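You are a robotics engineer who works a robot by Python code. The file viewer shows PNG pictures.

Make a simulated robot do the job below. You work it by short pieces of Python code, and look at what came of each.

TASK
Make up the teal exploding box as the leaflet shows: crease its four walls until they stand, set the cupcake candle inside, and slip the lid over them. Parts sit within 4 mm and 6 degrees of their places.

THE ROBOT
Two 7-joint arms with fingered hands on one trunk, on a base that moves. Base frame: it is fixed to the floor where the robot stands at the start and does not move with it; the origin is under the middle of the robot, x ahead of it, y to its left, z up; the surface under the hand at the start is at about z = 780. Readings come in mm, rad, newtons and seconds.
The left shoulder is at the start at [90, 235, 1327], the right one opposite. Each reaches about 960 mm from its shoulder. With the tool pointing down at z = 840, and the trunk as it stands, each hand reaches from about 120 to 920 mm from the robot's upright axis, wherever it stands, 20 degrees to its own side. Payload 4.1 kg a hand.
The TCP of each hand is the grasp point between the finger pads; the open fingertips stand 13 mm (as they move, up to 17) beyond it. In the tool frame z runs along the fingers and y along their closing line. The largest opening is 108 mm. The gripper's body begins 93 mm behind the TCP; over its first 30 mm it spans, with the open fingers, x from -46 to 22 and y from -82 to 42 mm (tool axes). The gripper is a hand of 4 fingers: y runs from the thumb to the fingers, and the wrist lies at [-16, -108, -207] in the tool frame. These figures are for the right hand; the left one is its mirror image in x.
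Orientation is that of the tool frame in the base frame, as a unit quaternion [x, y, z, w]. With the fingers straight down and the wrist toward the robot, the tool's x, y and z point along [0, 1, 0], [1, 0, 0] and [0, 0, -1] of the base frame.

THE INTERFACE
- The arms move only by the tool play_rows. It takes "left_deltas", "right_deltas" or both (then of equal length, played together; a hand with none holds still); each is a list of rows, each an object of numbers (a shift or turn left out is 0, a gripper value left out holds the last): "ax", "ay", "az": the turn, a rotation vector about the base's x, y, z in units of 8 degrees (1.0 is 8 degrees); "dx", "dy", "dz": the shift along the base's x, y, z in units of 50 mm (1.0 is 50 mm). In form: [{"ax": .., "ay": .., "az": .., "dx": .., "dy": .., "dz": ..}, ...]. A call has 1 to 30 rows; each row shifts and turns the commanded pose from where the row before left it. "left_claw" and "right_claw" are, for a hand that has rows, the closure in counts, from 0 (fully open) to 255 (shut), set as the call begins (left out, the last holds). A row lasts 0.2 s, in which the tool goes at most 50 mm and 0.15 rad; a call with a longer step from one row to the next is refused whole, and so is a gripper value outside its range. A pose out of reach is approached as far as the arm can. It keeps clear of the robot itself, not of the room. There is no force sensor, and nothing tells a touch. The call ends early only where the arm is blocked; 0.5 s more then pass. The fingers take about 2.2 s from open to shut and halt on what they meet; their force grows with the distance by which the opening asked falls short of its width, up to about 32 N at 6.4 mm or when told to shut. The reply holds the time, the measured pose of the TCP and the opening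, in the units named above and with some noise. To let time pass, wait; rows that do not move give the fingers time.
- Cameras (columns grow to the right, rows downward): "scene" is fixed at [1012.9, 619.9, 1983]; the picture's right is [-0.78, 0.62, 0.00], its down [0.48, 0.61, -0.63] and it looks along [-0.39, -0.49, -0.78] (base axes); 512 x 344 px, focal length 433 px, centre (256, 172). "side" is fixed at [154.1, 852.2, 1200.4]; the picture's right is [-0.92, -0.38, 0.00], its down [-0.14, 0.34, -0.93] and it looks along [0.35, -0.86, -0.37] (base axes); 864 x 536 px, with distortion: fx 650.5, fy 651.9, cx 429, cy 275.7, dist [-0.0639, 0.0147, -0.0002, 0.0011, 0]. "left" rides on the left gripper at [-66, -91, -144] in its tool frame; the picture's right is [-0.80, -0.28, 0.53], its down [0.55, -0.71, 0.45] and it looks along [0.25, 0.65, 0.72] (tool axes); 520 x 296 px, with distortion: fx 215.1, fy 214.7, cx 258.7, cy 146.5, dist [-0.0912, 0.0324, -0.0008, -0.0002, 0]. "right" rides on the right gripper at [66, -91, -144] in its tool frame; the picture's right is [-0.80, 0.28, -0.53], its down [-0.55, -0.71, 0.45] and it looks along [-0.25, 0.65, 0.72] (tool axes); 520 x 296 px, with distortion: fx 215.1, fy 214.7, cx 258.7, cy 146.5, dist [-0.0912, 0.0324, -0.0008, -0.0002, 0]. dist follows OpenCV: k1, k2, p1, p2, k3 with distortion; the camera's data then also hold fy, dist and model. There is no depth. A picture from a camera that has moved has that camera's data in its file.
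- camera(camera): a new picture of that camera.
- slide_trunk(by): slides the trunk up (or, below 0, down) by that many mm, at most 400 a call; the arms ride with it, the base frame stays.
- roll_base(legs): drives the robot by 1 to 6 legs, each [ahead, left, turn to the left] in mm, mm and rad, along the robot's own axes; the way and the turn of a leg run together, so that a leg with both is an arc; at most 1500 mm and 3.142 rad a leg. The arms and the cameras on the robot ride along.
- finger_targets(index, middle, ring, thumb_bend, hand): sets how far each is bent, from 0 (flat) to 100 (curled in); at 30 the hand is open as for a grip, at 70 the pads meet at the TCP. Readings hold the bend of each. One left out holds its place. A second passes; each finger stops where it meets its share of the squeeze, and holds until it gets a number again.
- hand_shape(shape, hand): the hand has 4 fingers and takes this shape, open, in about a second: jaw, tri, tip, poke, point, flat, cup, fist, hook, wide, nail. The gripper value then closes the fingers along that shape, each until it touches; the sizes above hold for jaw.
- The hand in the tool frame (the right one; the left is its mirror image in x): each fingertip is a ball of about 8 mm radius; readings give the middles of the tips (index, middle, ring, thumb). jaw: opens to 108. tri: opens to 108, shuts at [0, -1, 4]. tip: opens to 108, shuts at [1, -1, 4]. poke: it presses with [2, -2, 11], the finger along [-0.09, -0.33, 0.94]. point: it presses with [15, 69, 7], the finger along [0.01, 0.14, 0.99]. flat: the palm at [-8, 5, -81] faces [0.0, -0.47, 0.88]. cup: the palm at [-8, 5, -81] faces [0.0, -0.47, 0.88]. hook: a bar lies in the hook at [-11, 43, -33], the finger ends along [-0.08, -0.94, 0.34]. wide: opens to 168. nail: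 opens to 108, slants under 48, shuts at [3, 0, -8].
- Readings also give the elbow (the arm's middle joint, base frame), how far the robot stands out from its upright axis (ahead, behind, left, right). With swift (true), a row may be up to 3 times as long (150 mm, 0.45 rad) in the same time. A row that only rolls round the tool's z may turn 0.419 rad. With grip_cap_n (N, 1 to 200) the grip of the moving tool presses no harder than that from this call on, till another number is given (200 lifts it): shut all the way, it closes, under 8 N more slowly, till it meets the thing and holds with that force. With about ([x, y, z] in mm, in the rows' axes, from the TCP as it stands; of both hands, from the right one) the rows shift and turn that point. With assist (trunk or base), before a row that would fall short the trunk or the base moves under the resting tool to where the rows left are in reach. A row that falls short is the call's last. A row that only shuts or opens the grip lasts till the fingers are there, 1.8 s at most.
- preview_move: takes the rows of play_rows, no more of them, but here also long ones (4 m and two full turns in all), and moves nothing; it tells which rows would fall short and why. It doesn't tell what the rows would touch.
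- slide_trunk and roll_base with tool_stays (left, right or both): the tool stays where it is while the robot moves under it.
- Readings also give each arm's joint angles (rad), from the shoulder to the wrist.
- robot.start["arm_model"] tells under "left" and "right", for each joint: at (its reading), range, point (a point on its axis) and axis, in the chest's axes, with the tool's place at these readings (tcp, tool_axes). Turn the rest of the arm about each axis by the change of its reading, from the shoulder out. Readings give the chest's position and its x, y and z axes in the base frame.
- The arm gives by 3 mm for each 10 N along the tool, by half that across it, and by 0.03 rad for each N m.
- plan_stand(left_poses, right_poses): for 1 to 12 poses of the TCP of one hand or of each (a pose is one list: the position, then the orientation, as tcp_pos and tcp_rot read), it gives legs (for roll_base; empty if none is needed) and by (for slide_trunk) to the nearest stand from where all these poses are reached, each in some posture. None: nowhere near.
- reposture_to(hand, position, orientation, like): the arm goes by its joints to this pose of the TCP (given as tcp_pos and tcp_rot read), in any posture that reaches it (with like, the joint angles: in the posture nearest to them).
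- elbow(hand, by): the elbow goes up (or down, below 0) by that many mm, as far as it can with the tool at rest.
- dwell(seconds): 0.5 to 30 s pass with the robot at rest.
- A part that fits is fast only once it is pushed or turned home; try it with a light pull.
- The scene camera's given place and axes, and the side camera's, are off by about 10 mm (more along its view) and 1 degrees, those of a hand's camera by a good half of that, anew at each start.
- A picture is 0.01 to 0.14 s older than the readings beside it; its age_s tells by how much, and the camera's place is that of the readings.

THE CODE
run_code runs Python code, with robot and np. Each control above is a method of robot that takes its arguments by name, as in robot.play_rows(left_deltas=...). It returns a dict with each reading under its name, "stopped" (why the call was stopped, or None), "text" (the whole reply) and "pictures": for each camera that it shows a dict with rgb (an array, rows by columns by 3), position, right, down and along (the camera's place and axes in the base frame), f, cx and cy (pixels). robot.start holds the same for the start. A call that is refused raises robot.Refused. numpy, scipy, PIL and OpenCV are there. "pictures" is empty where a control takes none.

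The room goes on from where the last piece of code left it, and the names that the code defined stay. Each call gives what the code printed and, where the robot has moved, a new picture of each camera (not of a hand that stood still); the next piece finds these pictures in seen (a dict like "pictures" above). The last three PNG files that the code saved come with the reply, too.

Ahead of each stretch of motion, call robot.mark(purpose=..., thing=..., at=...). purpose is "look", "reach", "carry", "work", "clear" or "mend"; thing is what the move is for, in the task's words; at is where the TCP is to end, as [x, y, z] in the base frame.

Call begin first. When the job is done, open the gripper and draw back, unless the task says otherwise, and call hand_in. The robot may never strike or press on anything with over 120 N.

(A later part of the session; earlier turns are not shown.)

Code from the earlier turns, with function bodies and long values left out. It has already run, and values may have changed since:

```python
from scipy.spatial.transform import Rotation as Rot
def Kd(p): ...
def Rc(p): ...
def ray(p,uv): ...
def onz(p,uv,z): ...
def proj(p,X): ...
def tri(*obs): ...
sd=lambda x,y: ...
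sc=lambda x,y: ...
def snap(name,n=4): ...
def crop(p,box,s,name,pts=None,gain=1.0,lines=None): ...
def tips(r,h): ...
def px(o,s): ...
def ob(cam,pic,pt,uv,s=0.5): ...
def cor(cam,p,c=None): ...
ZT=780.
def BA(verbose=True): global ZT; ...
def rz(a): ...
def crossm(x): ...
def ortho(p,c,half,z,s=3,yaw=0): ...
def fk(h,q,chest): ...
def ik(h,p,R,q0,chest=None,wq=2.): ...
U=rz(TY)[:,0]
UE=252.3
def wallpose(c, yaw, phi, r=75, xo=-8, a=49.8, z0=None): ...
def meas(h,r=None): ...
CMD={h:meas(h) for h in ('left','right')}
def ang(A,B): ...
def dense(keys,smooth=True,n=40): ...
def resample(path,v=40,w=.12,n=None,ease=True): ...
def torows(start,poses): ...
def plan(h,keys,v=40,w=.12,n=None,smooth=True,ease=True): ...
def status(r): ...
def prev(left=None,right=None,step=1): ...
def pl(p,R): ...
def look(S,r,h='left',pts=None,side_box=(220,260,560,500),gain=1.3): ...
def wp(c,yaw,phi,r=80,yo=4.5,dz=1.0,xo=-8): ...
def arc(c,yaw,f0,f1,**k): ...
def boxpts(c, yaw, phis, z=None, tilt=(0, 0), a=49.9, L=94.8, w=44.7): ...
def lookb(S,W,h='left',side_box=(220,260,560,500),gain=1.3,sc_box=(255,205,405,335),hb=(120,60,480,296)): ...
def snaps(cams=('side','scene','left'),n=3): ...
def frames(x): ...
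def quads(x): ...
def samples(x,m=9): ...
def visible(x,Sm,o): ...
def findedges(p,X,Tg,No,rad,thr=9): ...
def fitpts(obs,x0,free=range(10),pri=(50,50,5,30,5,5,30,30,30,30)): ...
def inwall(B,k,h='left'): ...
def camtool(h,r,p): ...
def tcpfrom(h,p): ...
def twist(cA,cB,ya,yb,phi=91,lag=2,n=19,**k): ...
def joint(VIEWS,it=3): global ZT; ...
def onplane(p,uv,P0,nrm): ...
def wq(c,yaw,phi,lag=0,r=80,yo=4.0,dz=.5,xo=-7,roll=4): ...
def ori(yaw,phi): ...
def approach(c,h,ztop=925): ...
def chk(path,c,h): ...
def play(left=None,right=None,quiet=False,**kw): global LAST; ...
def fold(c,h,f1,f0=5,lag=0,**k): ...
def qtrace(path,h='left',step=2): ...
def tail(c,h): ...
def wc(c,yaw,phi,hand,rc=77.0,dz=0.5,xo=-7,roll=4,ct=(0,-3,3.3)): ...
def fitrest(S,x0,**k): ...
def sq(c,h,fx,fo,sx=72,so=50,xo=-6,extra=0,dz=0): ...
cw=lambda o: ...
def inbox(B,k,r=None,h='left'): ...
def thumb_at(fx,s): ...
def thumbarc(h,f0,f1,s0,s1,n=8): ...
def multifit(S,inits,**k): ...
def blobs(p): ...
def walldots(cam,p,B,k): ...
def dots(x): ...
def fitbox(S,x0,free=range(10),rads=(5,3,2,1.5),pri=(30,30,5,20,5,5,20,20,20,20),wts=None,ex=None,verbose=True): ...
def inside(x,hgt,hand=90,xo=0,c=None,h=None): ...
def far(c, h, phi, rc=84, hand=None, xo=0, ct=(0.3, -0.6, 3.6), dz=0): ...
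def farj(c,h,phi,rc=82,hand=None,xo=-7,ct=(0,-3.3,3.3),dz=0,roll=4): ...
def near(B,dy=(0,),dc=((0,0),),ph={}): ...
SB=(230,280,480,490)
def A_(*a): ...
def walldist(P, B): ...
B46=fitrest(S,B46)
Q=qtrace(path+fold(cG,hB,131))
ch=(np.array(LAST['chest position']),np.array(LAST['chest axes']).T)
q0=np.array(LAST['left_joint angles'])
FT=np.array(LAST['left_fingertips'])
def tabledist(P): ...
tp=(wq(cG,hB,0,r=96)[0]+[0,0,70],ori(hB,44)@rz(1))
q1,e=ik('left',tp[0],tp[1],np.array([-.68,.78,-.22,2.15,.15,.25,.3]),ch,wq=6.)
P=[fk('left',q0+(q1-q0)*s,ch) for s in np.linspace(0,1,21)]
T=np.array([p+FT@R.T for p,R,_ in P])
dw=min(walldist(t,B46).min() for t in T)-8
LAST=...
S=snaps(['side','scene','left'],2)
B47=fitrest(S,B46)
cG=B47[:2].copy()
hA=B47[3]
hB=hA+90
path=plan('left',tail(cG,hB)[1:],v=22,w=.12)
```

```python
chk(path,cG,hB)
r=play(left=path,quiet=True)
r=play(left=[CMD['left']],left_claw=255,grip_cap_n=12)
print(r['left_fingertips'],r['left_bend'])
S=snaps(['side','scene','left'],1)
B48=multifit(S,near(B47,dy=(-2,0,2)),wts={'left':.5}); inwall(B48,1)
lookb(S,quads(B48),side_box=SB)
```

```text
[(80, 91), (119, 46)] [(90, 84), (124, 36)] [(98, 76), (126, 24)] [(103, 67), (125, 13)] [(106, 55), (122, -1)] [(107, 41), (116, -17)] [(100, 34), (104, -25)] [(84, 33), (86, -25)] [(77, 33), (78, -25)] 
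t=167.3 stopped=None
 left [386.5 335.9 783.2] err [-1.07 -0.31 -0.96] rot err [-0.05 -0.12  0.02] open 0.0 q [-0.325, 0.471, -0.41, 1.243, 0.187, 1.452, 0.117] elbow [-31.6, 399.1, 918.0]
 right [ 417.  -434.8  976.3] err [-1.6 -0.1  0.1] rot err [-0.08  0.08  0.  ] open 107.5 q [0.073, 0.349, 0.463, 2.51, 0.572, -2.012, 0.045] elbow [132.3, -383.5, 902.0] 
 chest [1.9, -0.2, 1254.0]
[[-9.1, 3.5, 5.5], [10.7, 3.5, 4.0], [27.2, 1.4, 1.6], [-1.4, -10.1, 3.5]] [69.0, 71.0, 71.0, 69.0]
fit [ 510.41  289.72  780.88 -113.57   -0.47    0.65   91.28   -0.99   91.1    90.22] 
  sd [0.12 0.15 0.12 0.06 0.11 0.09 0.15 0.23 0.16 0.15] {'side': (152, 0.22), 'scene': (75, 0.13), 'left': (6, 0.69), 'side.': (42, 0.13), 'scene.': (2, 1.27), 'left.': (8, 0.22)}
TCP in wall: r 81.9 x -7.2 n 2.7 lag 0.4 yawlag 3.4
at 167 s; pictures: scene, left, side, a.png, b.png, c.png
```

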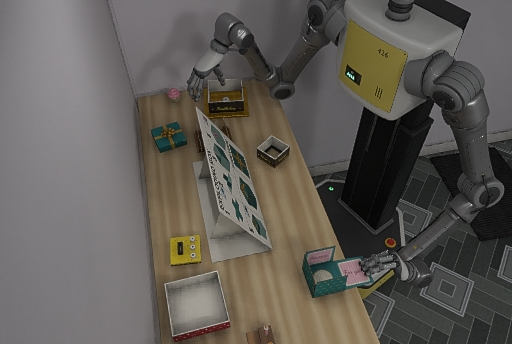

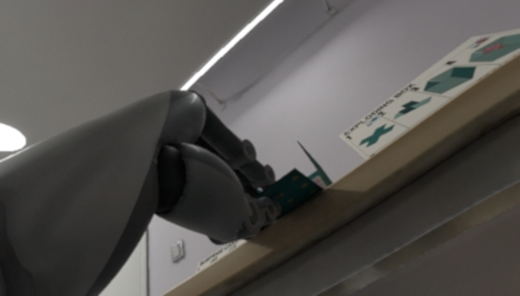

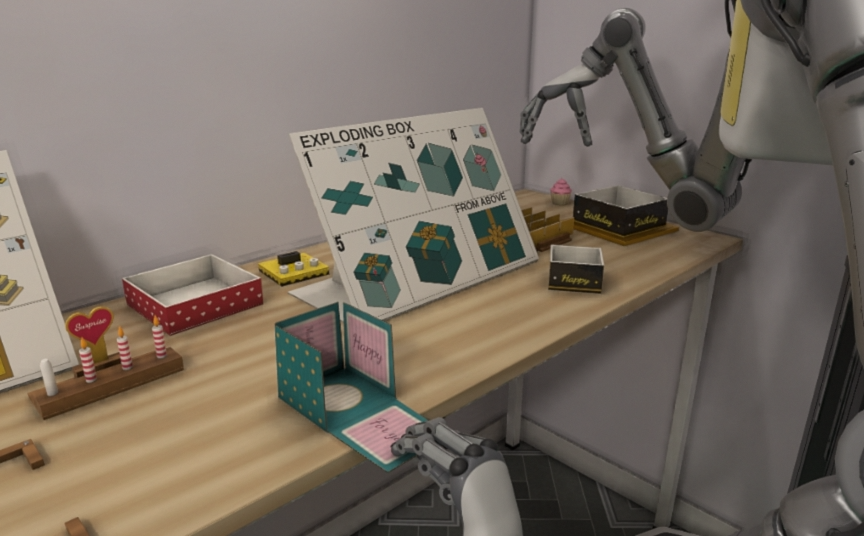

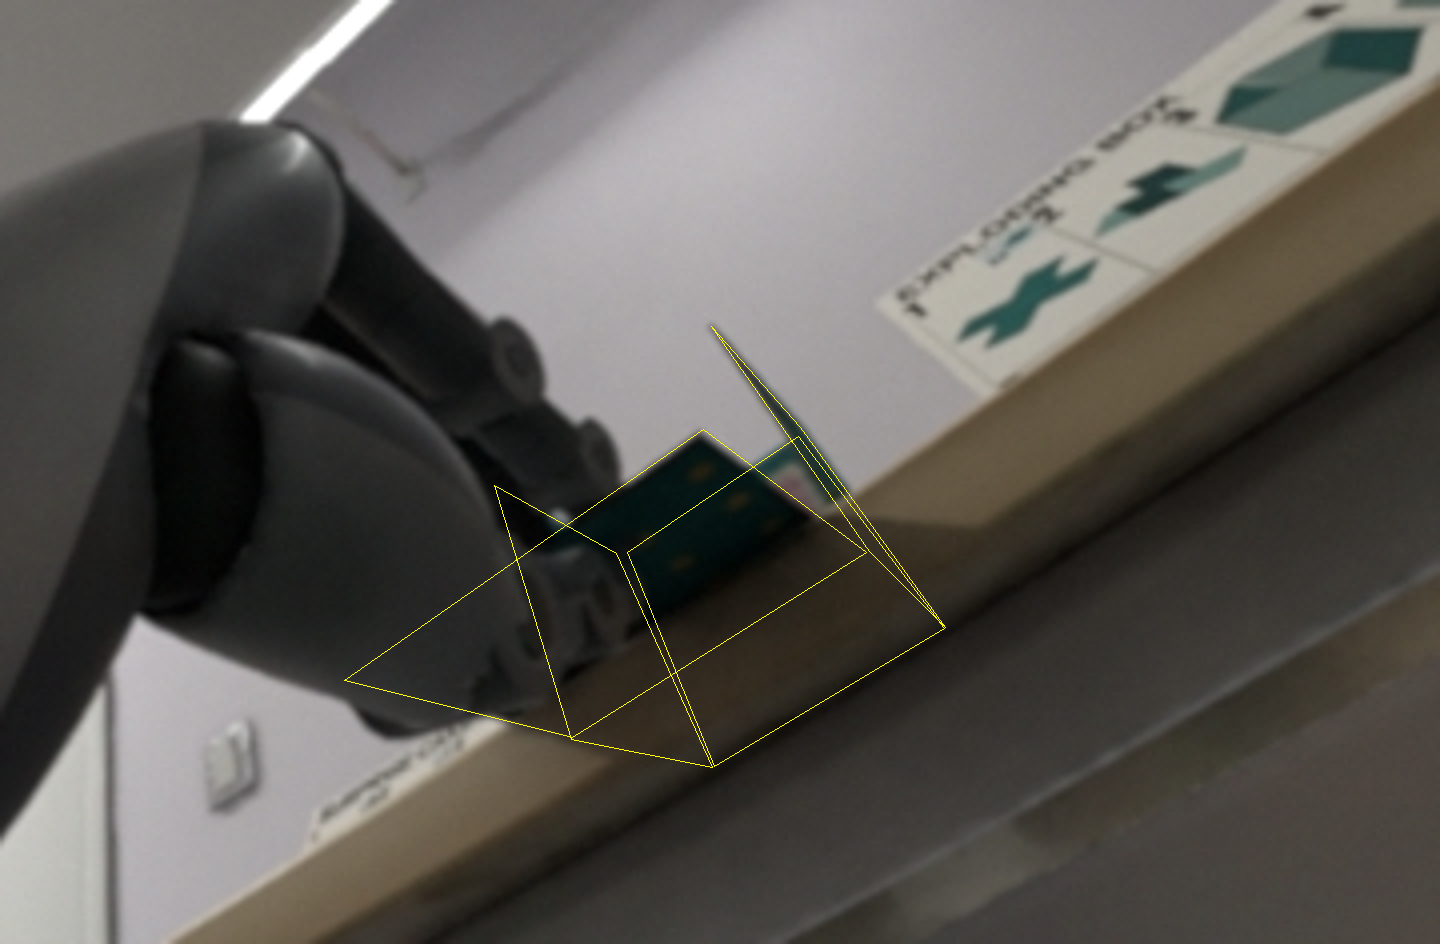

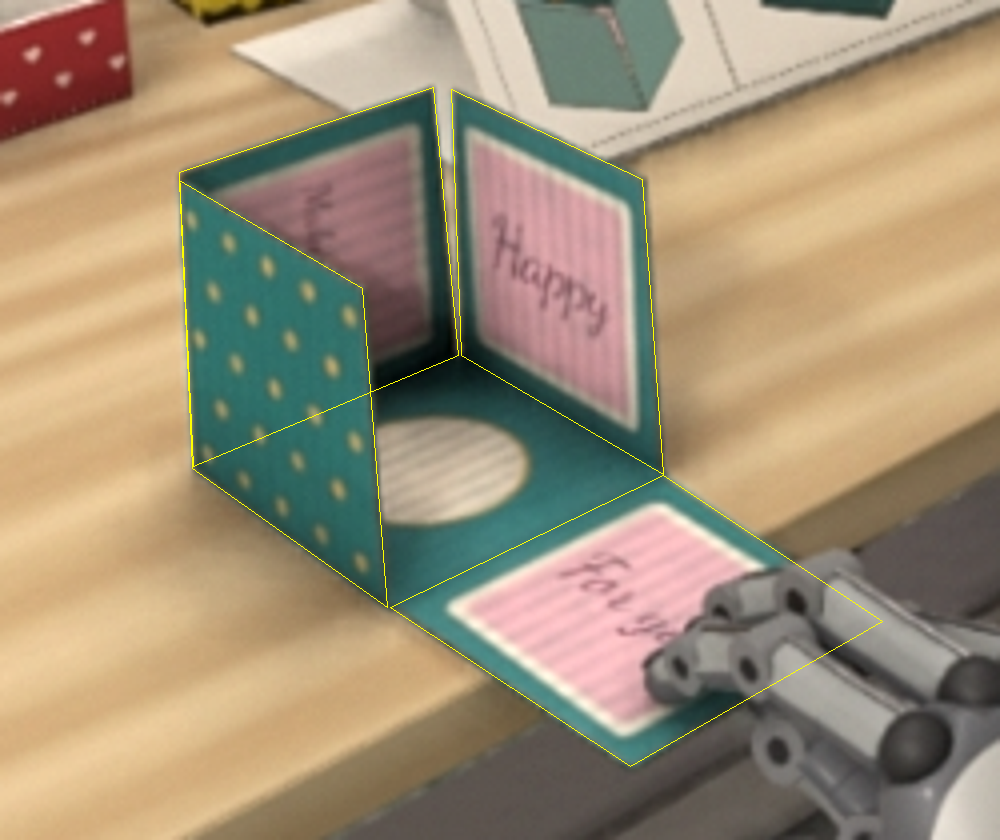

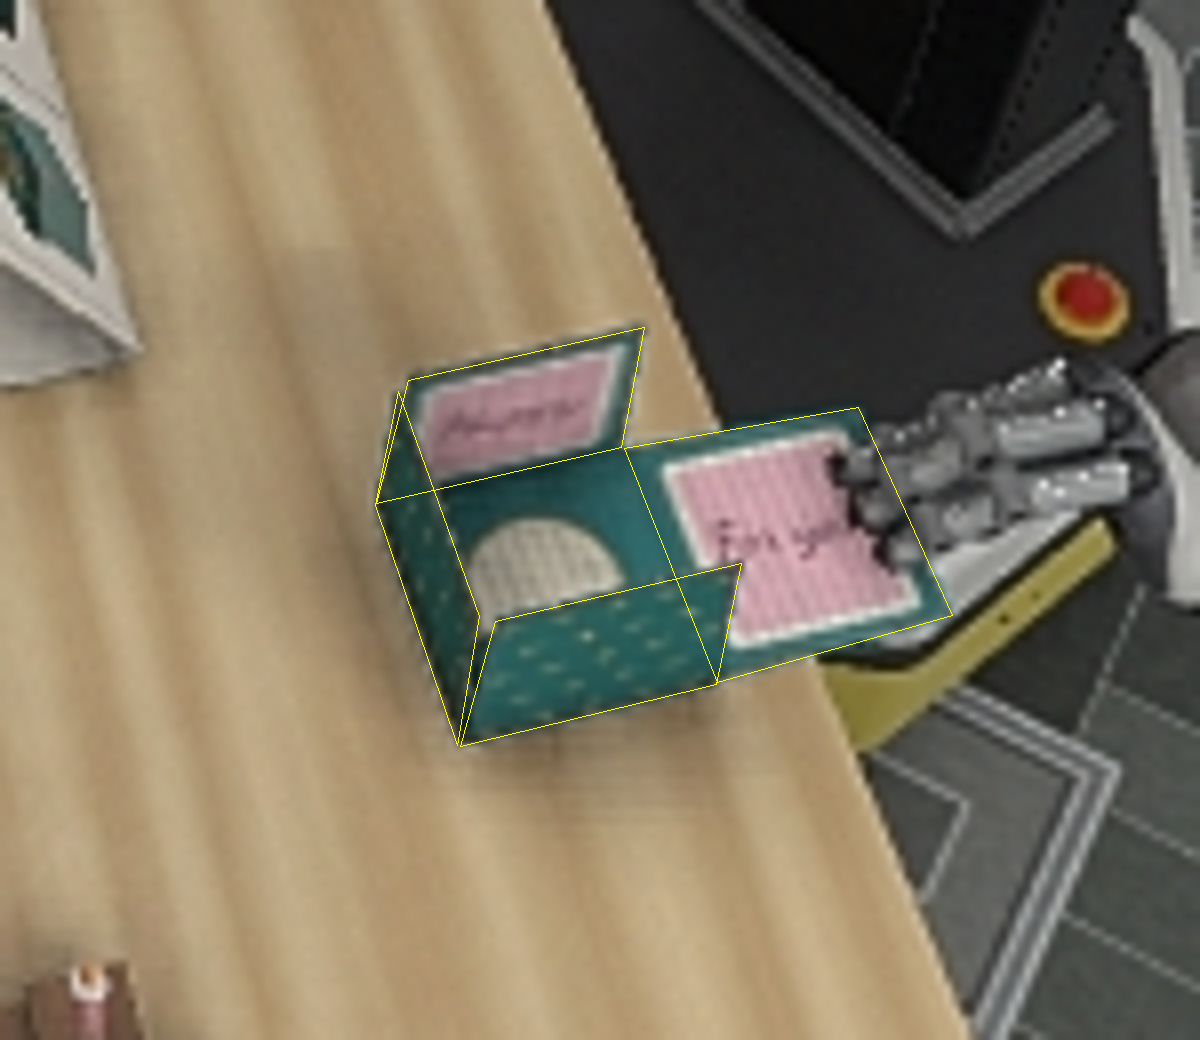

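```python
cG=np.array([510.6,290.6]); hB=-23.2
path=plan('left',fold(cG,hB,119,r=81),v=20,w=.1,smooth=False); print(len(path))
robot.mark(purpose='work',thing='front wall of the teal box',at=wc(cG,hB,135,122)[0].tolist())
r=play(left=path,left_claw=255,grip_cap_n=25)
S=snaps(['side','scene','left'],1)
x=B47.copy(); x[:2]=cG; x[3]=hB-90
B49=multifit(S,near(x,dy=(-1.5,1.5),dc=((0,0),(5,-2)),ph={1:(112,119),3:(82,89)}),wts={'left':.5}); inwall(B49,1)
lookb(S,quads(B49),side_box=SB)
```

```text
23
t=172.5 stopped=None
 left [499.8 288.1 849.6] err [-1.3   1.05 -0.47] rot err [0.17 0.21 0.13] open 0.0 q [0.56, 1.023, -0.834, 2.077, 1.04, -1.443, 0.55] elbow [261.7, 533.9, 1092.1]
 right [ 417.1 -434.7  976.3] err [-1.5  0.   0.1] rot err [-0.08  0.08  0.  ] open 107.5 q [0.072, 0.349, 0.464, 2.515, 0.576, -2.014, 0.045] elbow [123.6, -382.7, 902.6] 
 chest [3.4, 0.7, 1255.2]
fit [ 508.83  293.06  780.09 -112.26   -0.15    0.5    91.08  120.7    90.59   82.79] 
  sd [0.13 0.13 0.11 0.11 0.13 0.12 0.15 0.23 0.16 0.26] {'side': (72, 0.37), 'scene': (32, 0.2), 'left': (70, 0.84), 'side.': (72, 0.22), 'left.': (22, 0.59)}
TCP in wall: r 82.0 x -7.4 n 1.8 lag -1.6 yawlag 4.9
at 173 s; pictures: scene, left, side, a.png, b.png, c.png
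```

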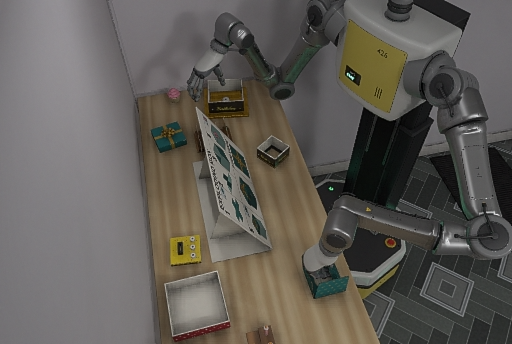

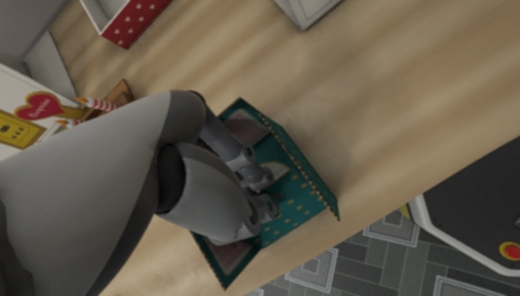

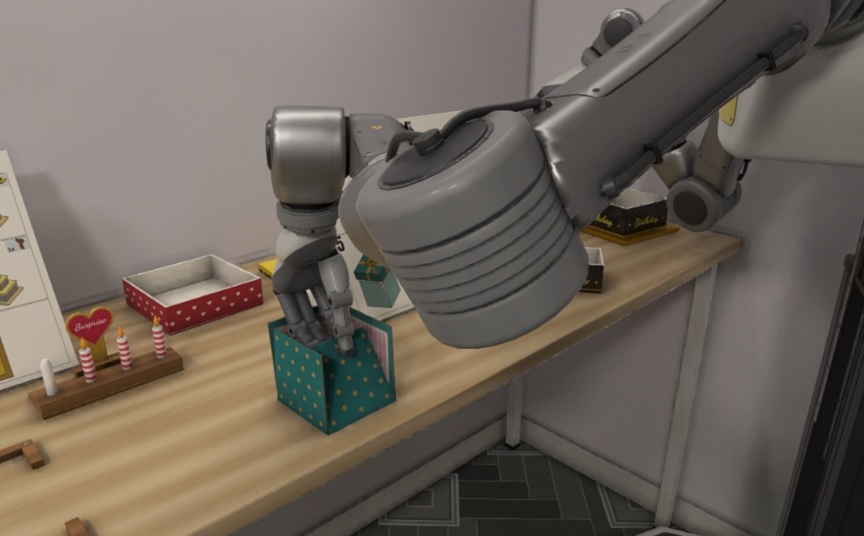

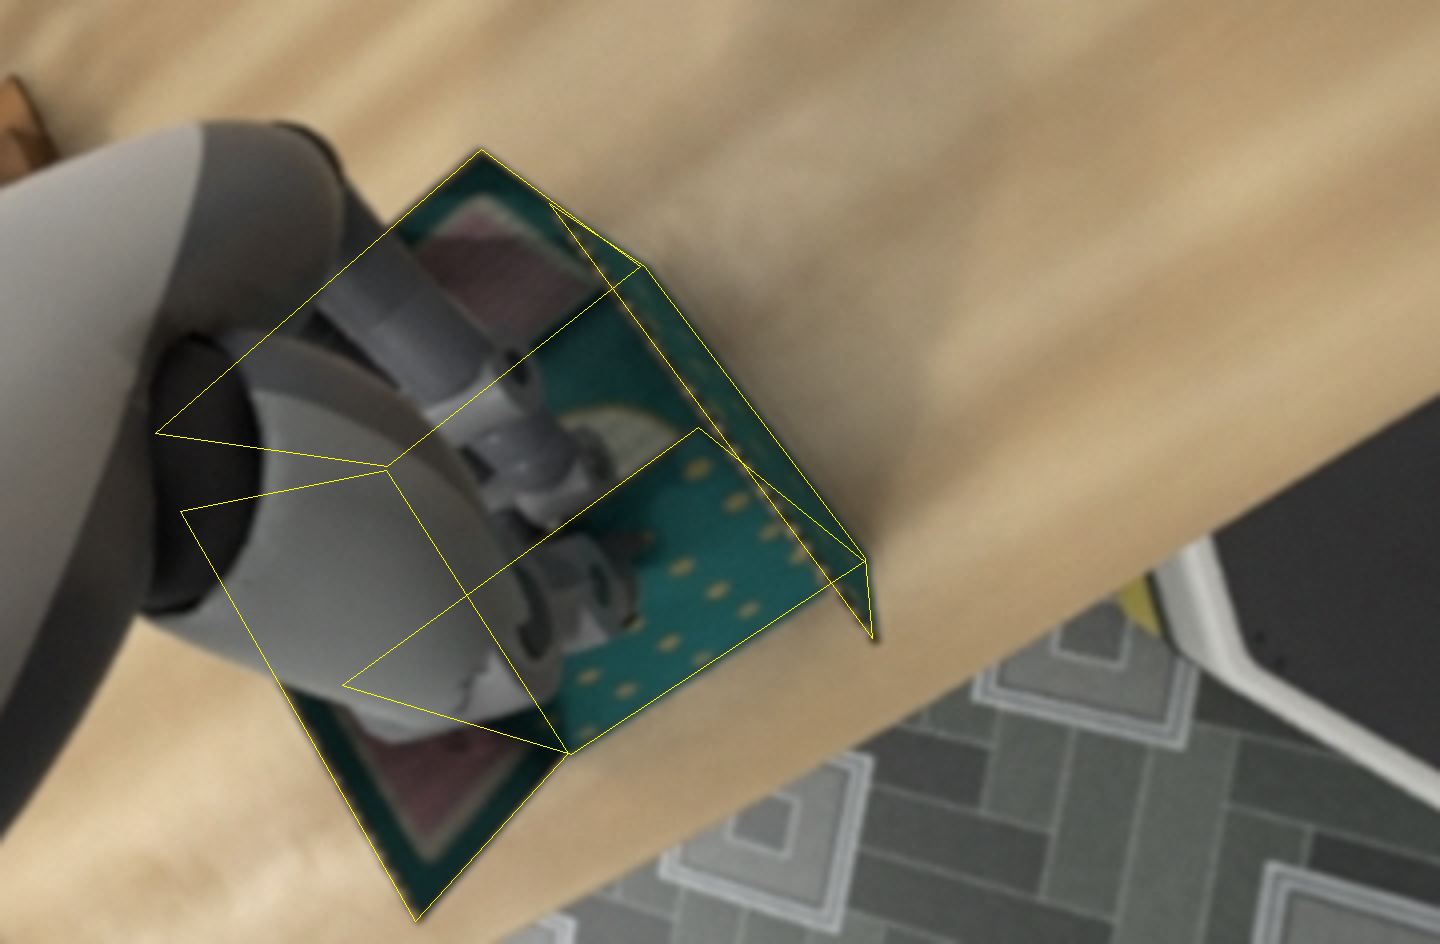

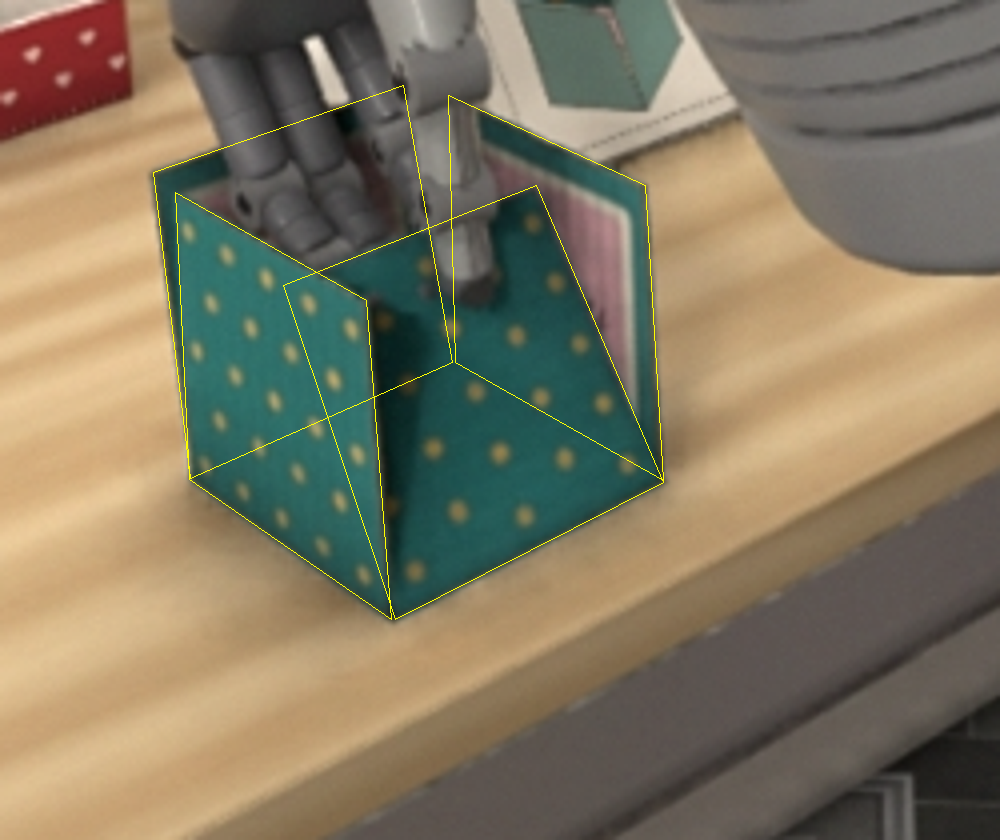

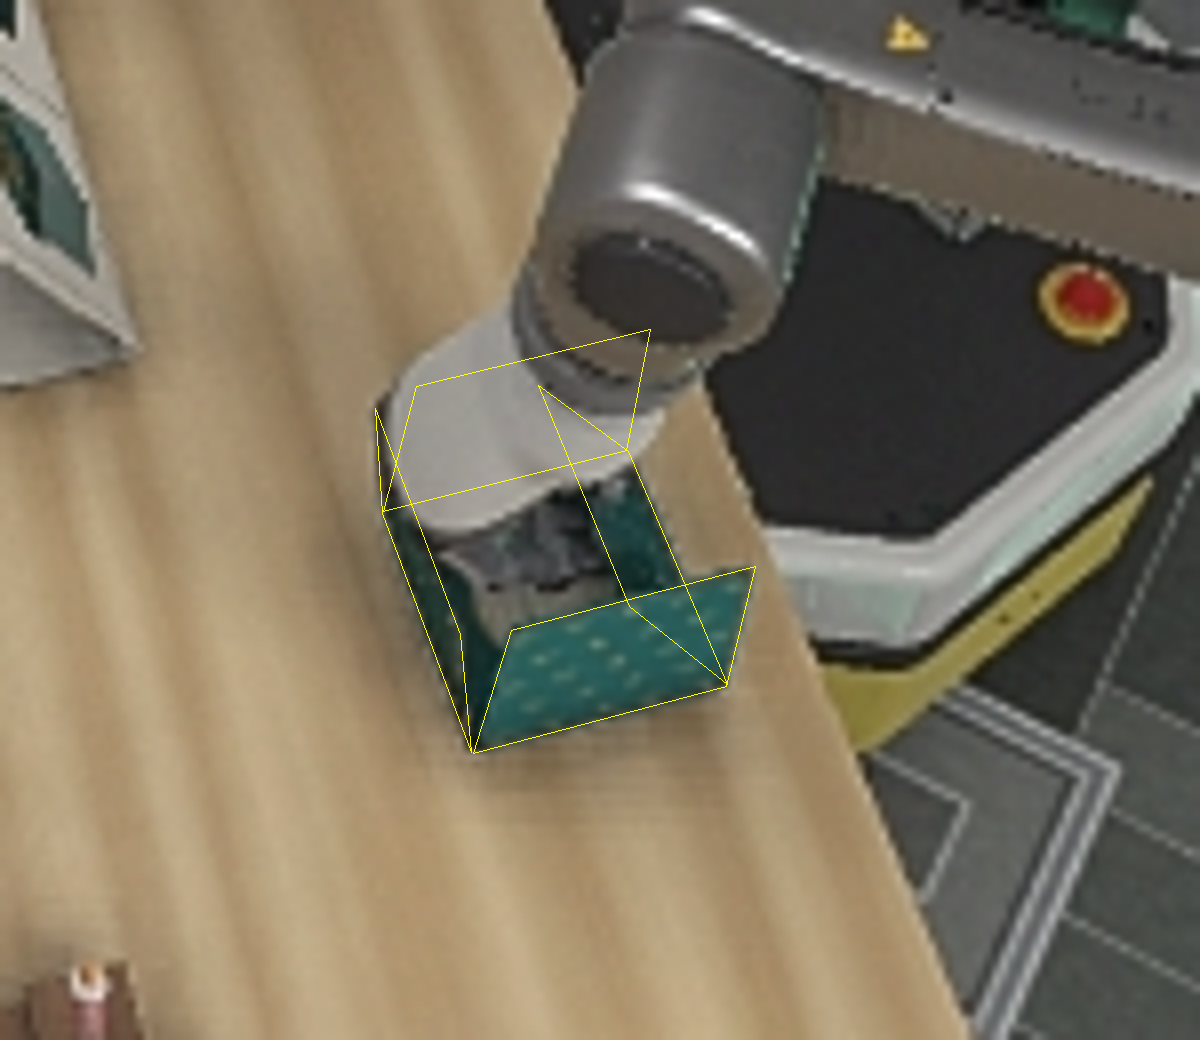

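```python
kw=dict(rc=77.7,ct=(0,-4,3.3))
print(wc(cG,hB,119,119,**kw)[0]-CMD['left'][0])
path=[wc(cG,hB,f,h_,**kw) for f,h_ in ((120,119.3),(122.5,120),(125.5,121),(128.5,122),(131,122.7),(132.5,123),(133,123))]
r=play(left=path,left_claw=255,grip_cap_n=12)
S=snaps(['side','scene','left'],1)
B50=multifit(S,near(B49,dy=(0,),dc=((0,0),(3,-1)),ph={1:(130,135),3:(66,70,74)}),wts={'left':.5}); inwall(B50,1)
lookb(S,quads(B50),side_box=SB)
```

```text
[-0.12 -0.25  0.  ]
t=174.4 stopped=None
 left [514.7 280.5 838.4] err [-0.42 -0.24 -0.18] rot err [ 0.11 -0.05  0.14] open 0.0 q [0.618, 0.96, -0.869, 1.976, 1.072, -1.491, 0.527] elbow [283.9, 515.8, 1088.3]
 right [ 417.  -434.9  976.3] err [-1.6 -0.2  0.1] rot err [-0.08  0.08  0.  ] open 107.5 q [0.072, 0.349, 0.464, 2.515, 0.576, -2.014, 0.045] elbow [123.6, -382.7, 902.6] 
 chest [3.4, 0.6, 1255.3]
fit [ 510.37  291.82  780.4  -111.24   -0.13    0.34   91.36  132.37   90.69   70.68] 
  sd [0.12 0.11 0.11 0.11 0.12 0.12 0.16 0.21 0.14 0.31] {'side': (82, 0.33), 'scene': (30, 0.2), 'left': (71, 0.54), 'side.': (68, 0.21), 'left.': (22, 0.4)}
TCP in wall: r 82.1 x -8.6 n 3.8 lag -9.5 yawlag 5.4
at 174 s; pictures: scene, left, side, a.png, b.png, c.png
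```

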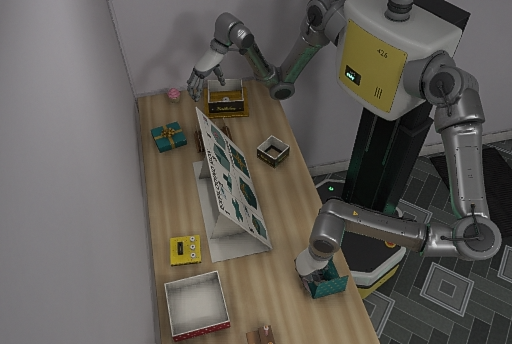

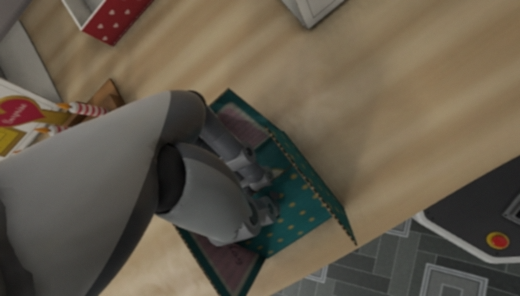

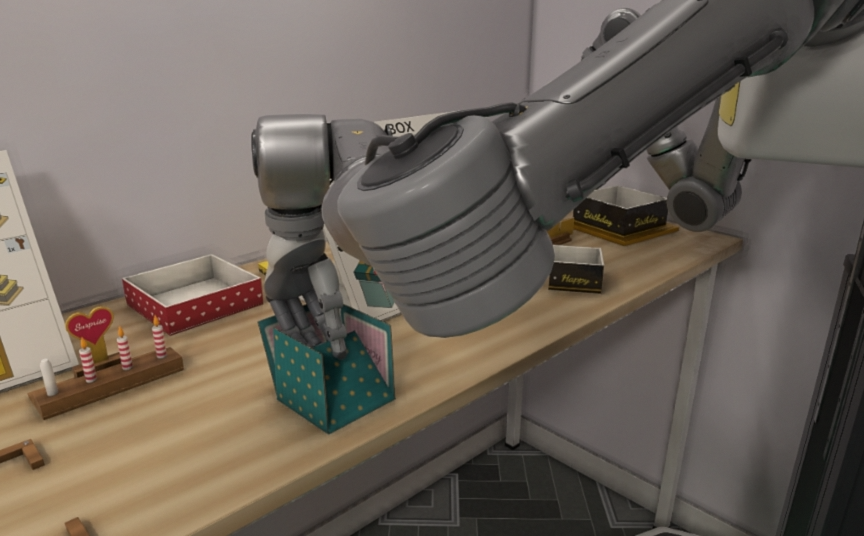

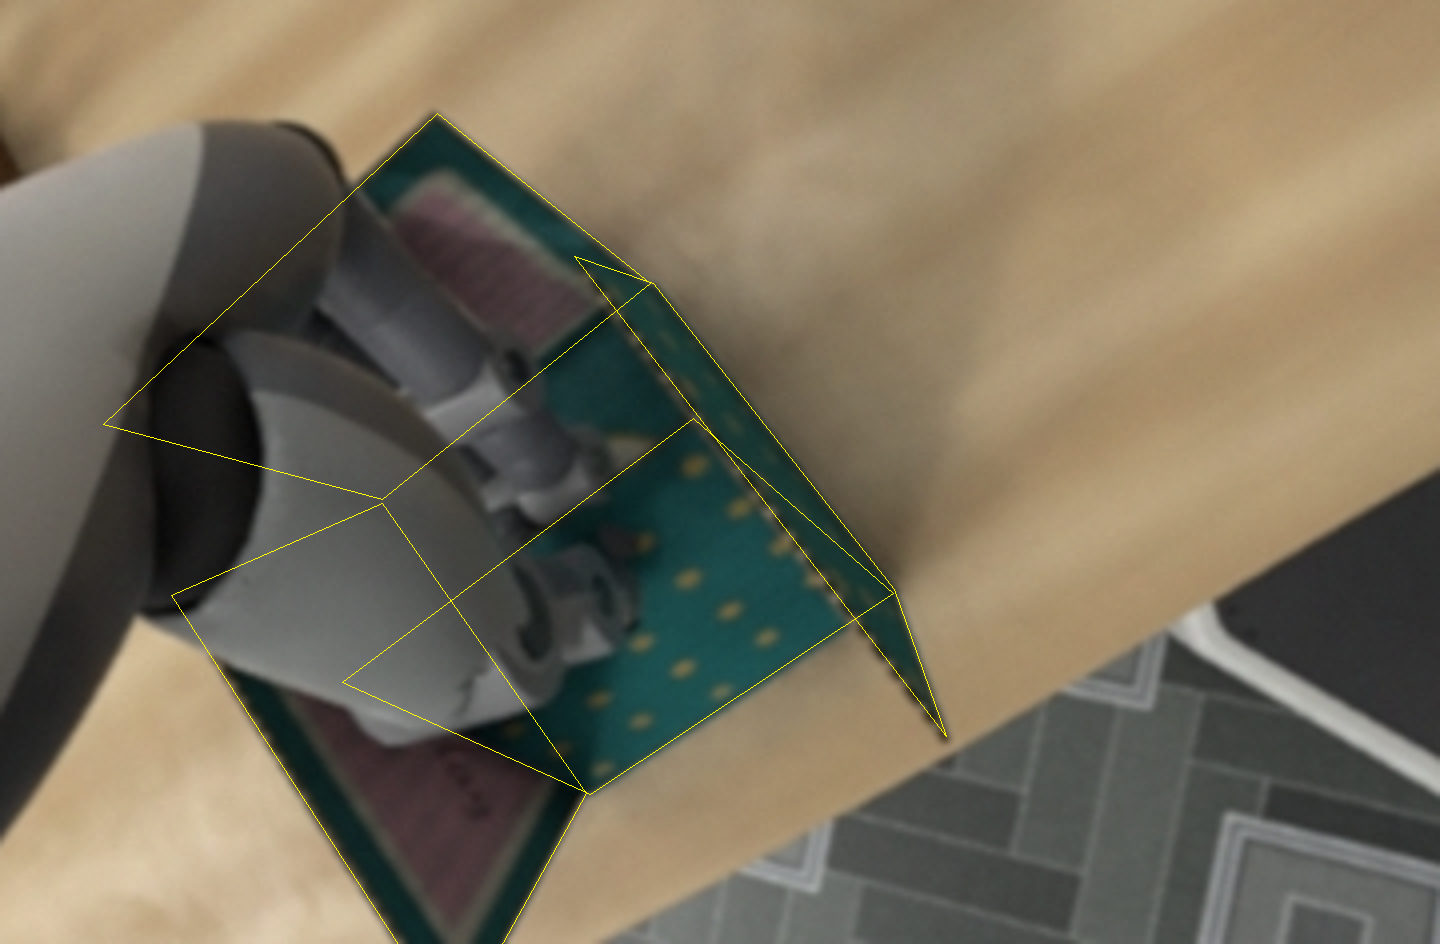

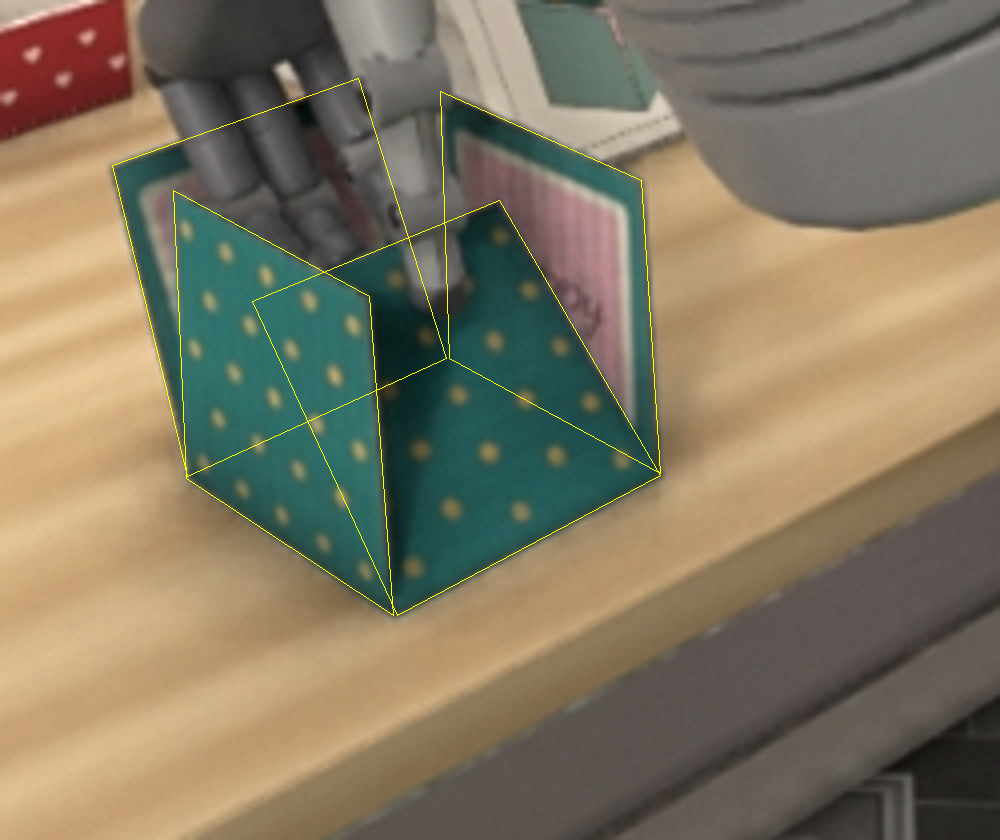

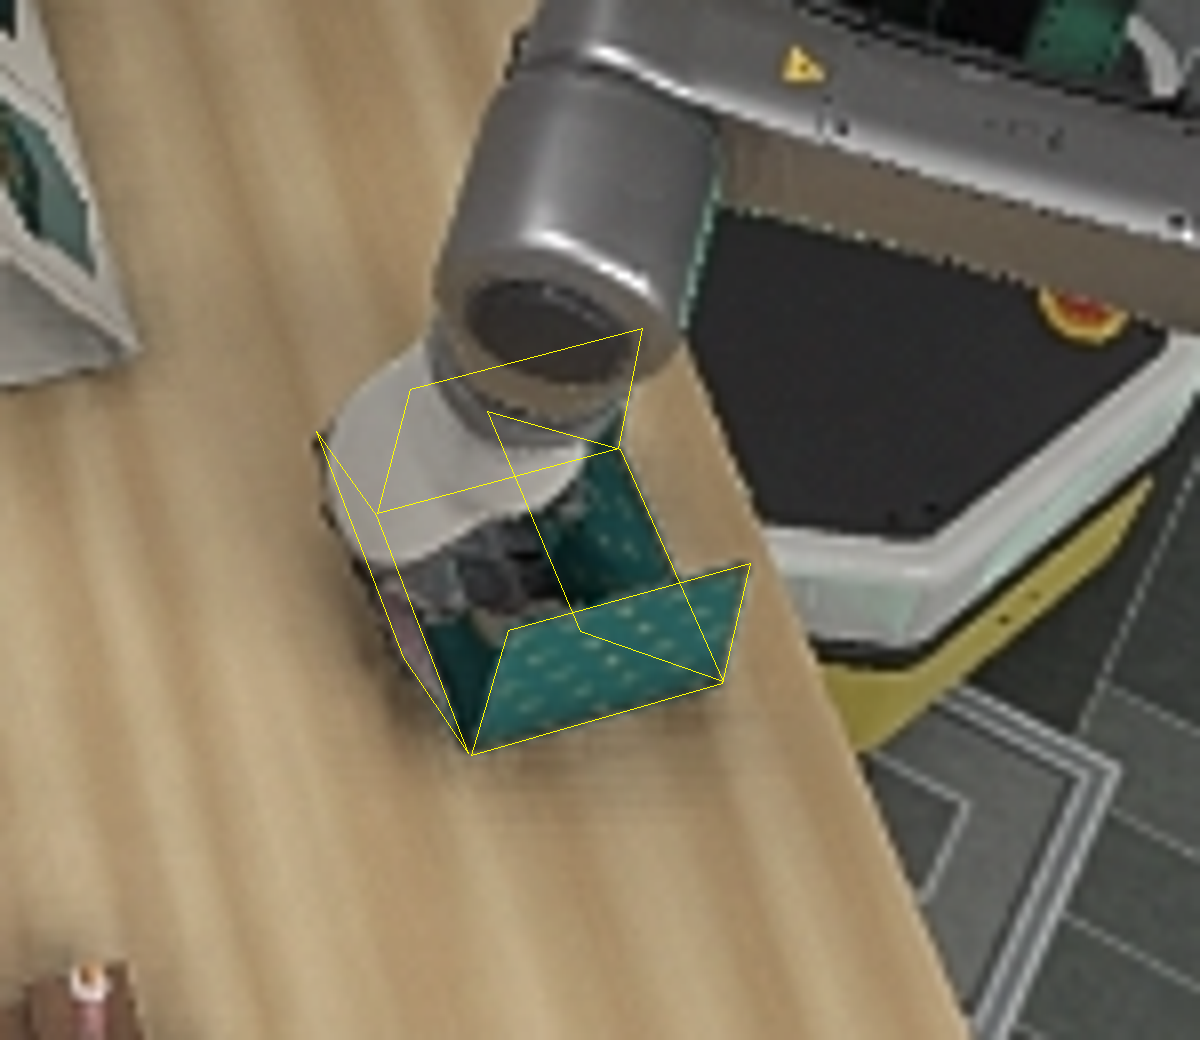

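```python
path=[wc(cG,hB,f,h_,**kw) for f,h_ in ((134.3,122.8),(135.5,122.6),(135.7,122.6),(135.5,122.6),(133,122),(128.5,120.5),(122.5,117.5),(116,113),(109,107.5),(102.5,101.7),(97,96.5),(93.5,93.2),(92,91.8))]
r=play(left=path)
S=snaps(['side','scene','left'],2)
B51=multifit(S,near(B50,dy=(-1,1),dc=((0,0),(-3,1)),ph={1:(90,94),3:(79.5,)}),wts={'left':.5}); inwall(B51,1)
lookb(S,quads(B51),side_box=SB)
```

```text
t=177.5 stopped=None
 left [467.7 301.4 862.6] err [-0.24  0.43  0.61] rot err [0.22 0.12 0.03] open 0.0 q [0.108, 1.175, -0.639, 2.335, 0.59, -0.972, 0.613] elbow [128.0, 583.2, 1094.6]
 right [ 417.1 -434.5  976.4] err [-1.5  0.2  0.2] rot err [-0.08  0.08  0.  ] open 107.5 q [0.073, 0.349, 0.463, 2.513, 0.574, -2.012, 0.045] elbow [127.1, -383.7, 902.2] 
 chest [2.5, 1.1, 1254.0]
fit [ 506.42  293.89  780.19 -111.87   -0.21    0.45   91.     95.99   90.49   82.31] 
  sd [0.11 0.14 0.13 0.09 0.11 0.11 0.13 0.18 0.21 0.25] {'side': (63, 0.21), 'scene': (31, 0.21), 'left': (45, 0.34), 'side.': (84, 0.16), 'left.': (30, 0.34)}
TCP in wall: r 83.0 x -6.8 n 2.4 lag -4.2 yawlag 5.3
at 178 s; pictures: scene, left, side, a.png, b.png, c.png
```

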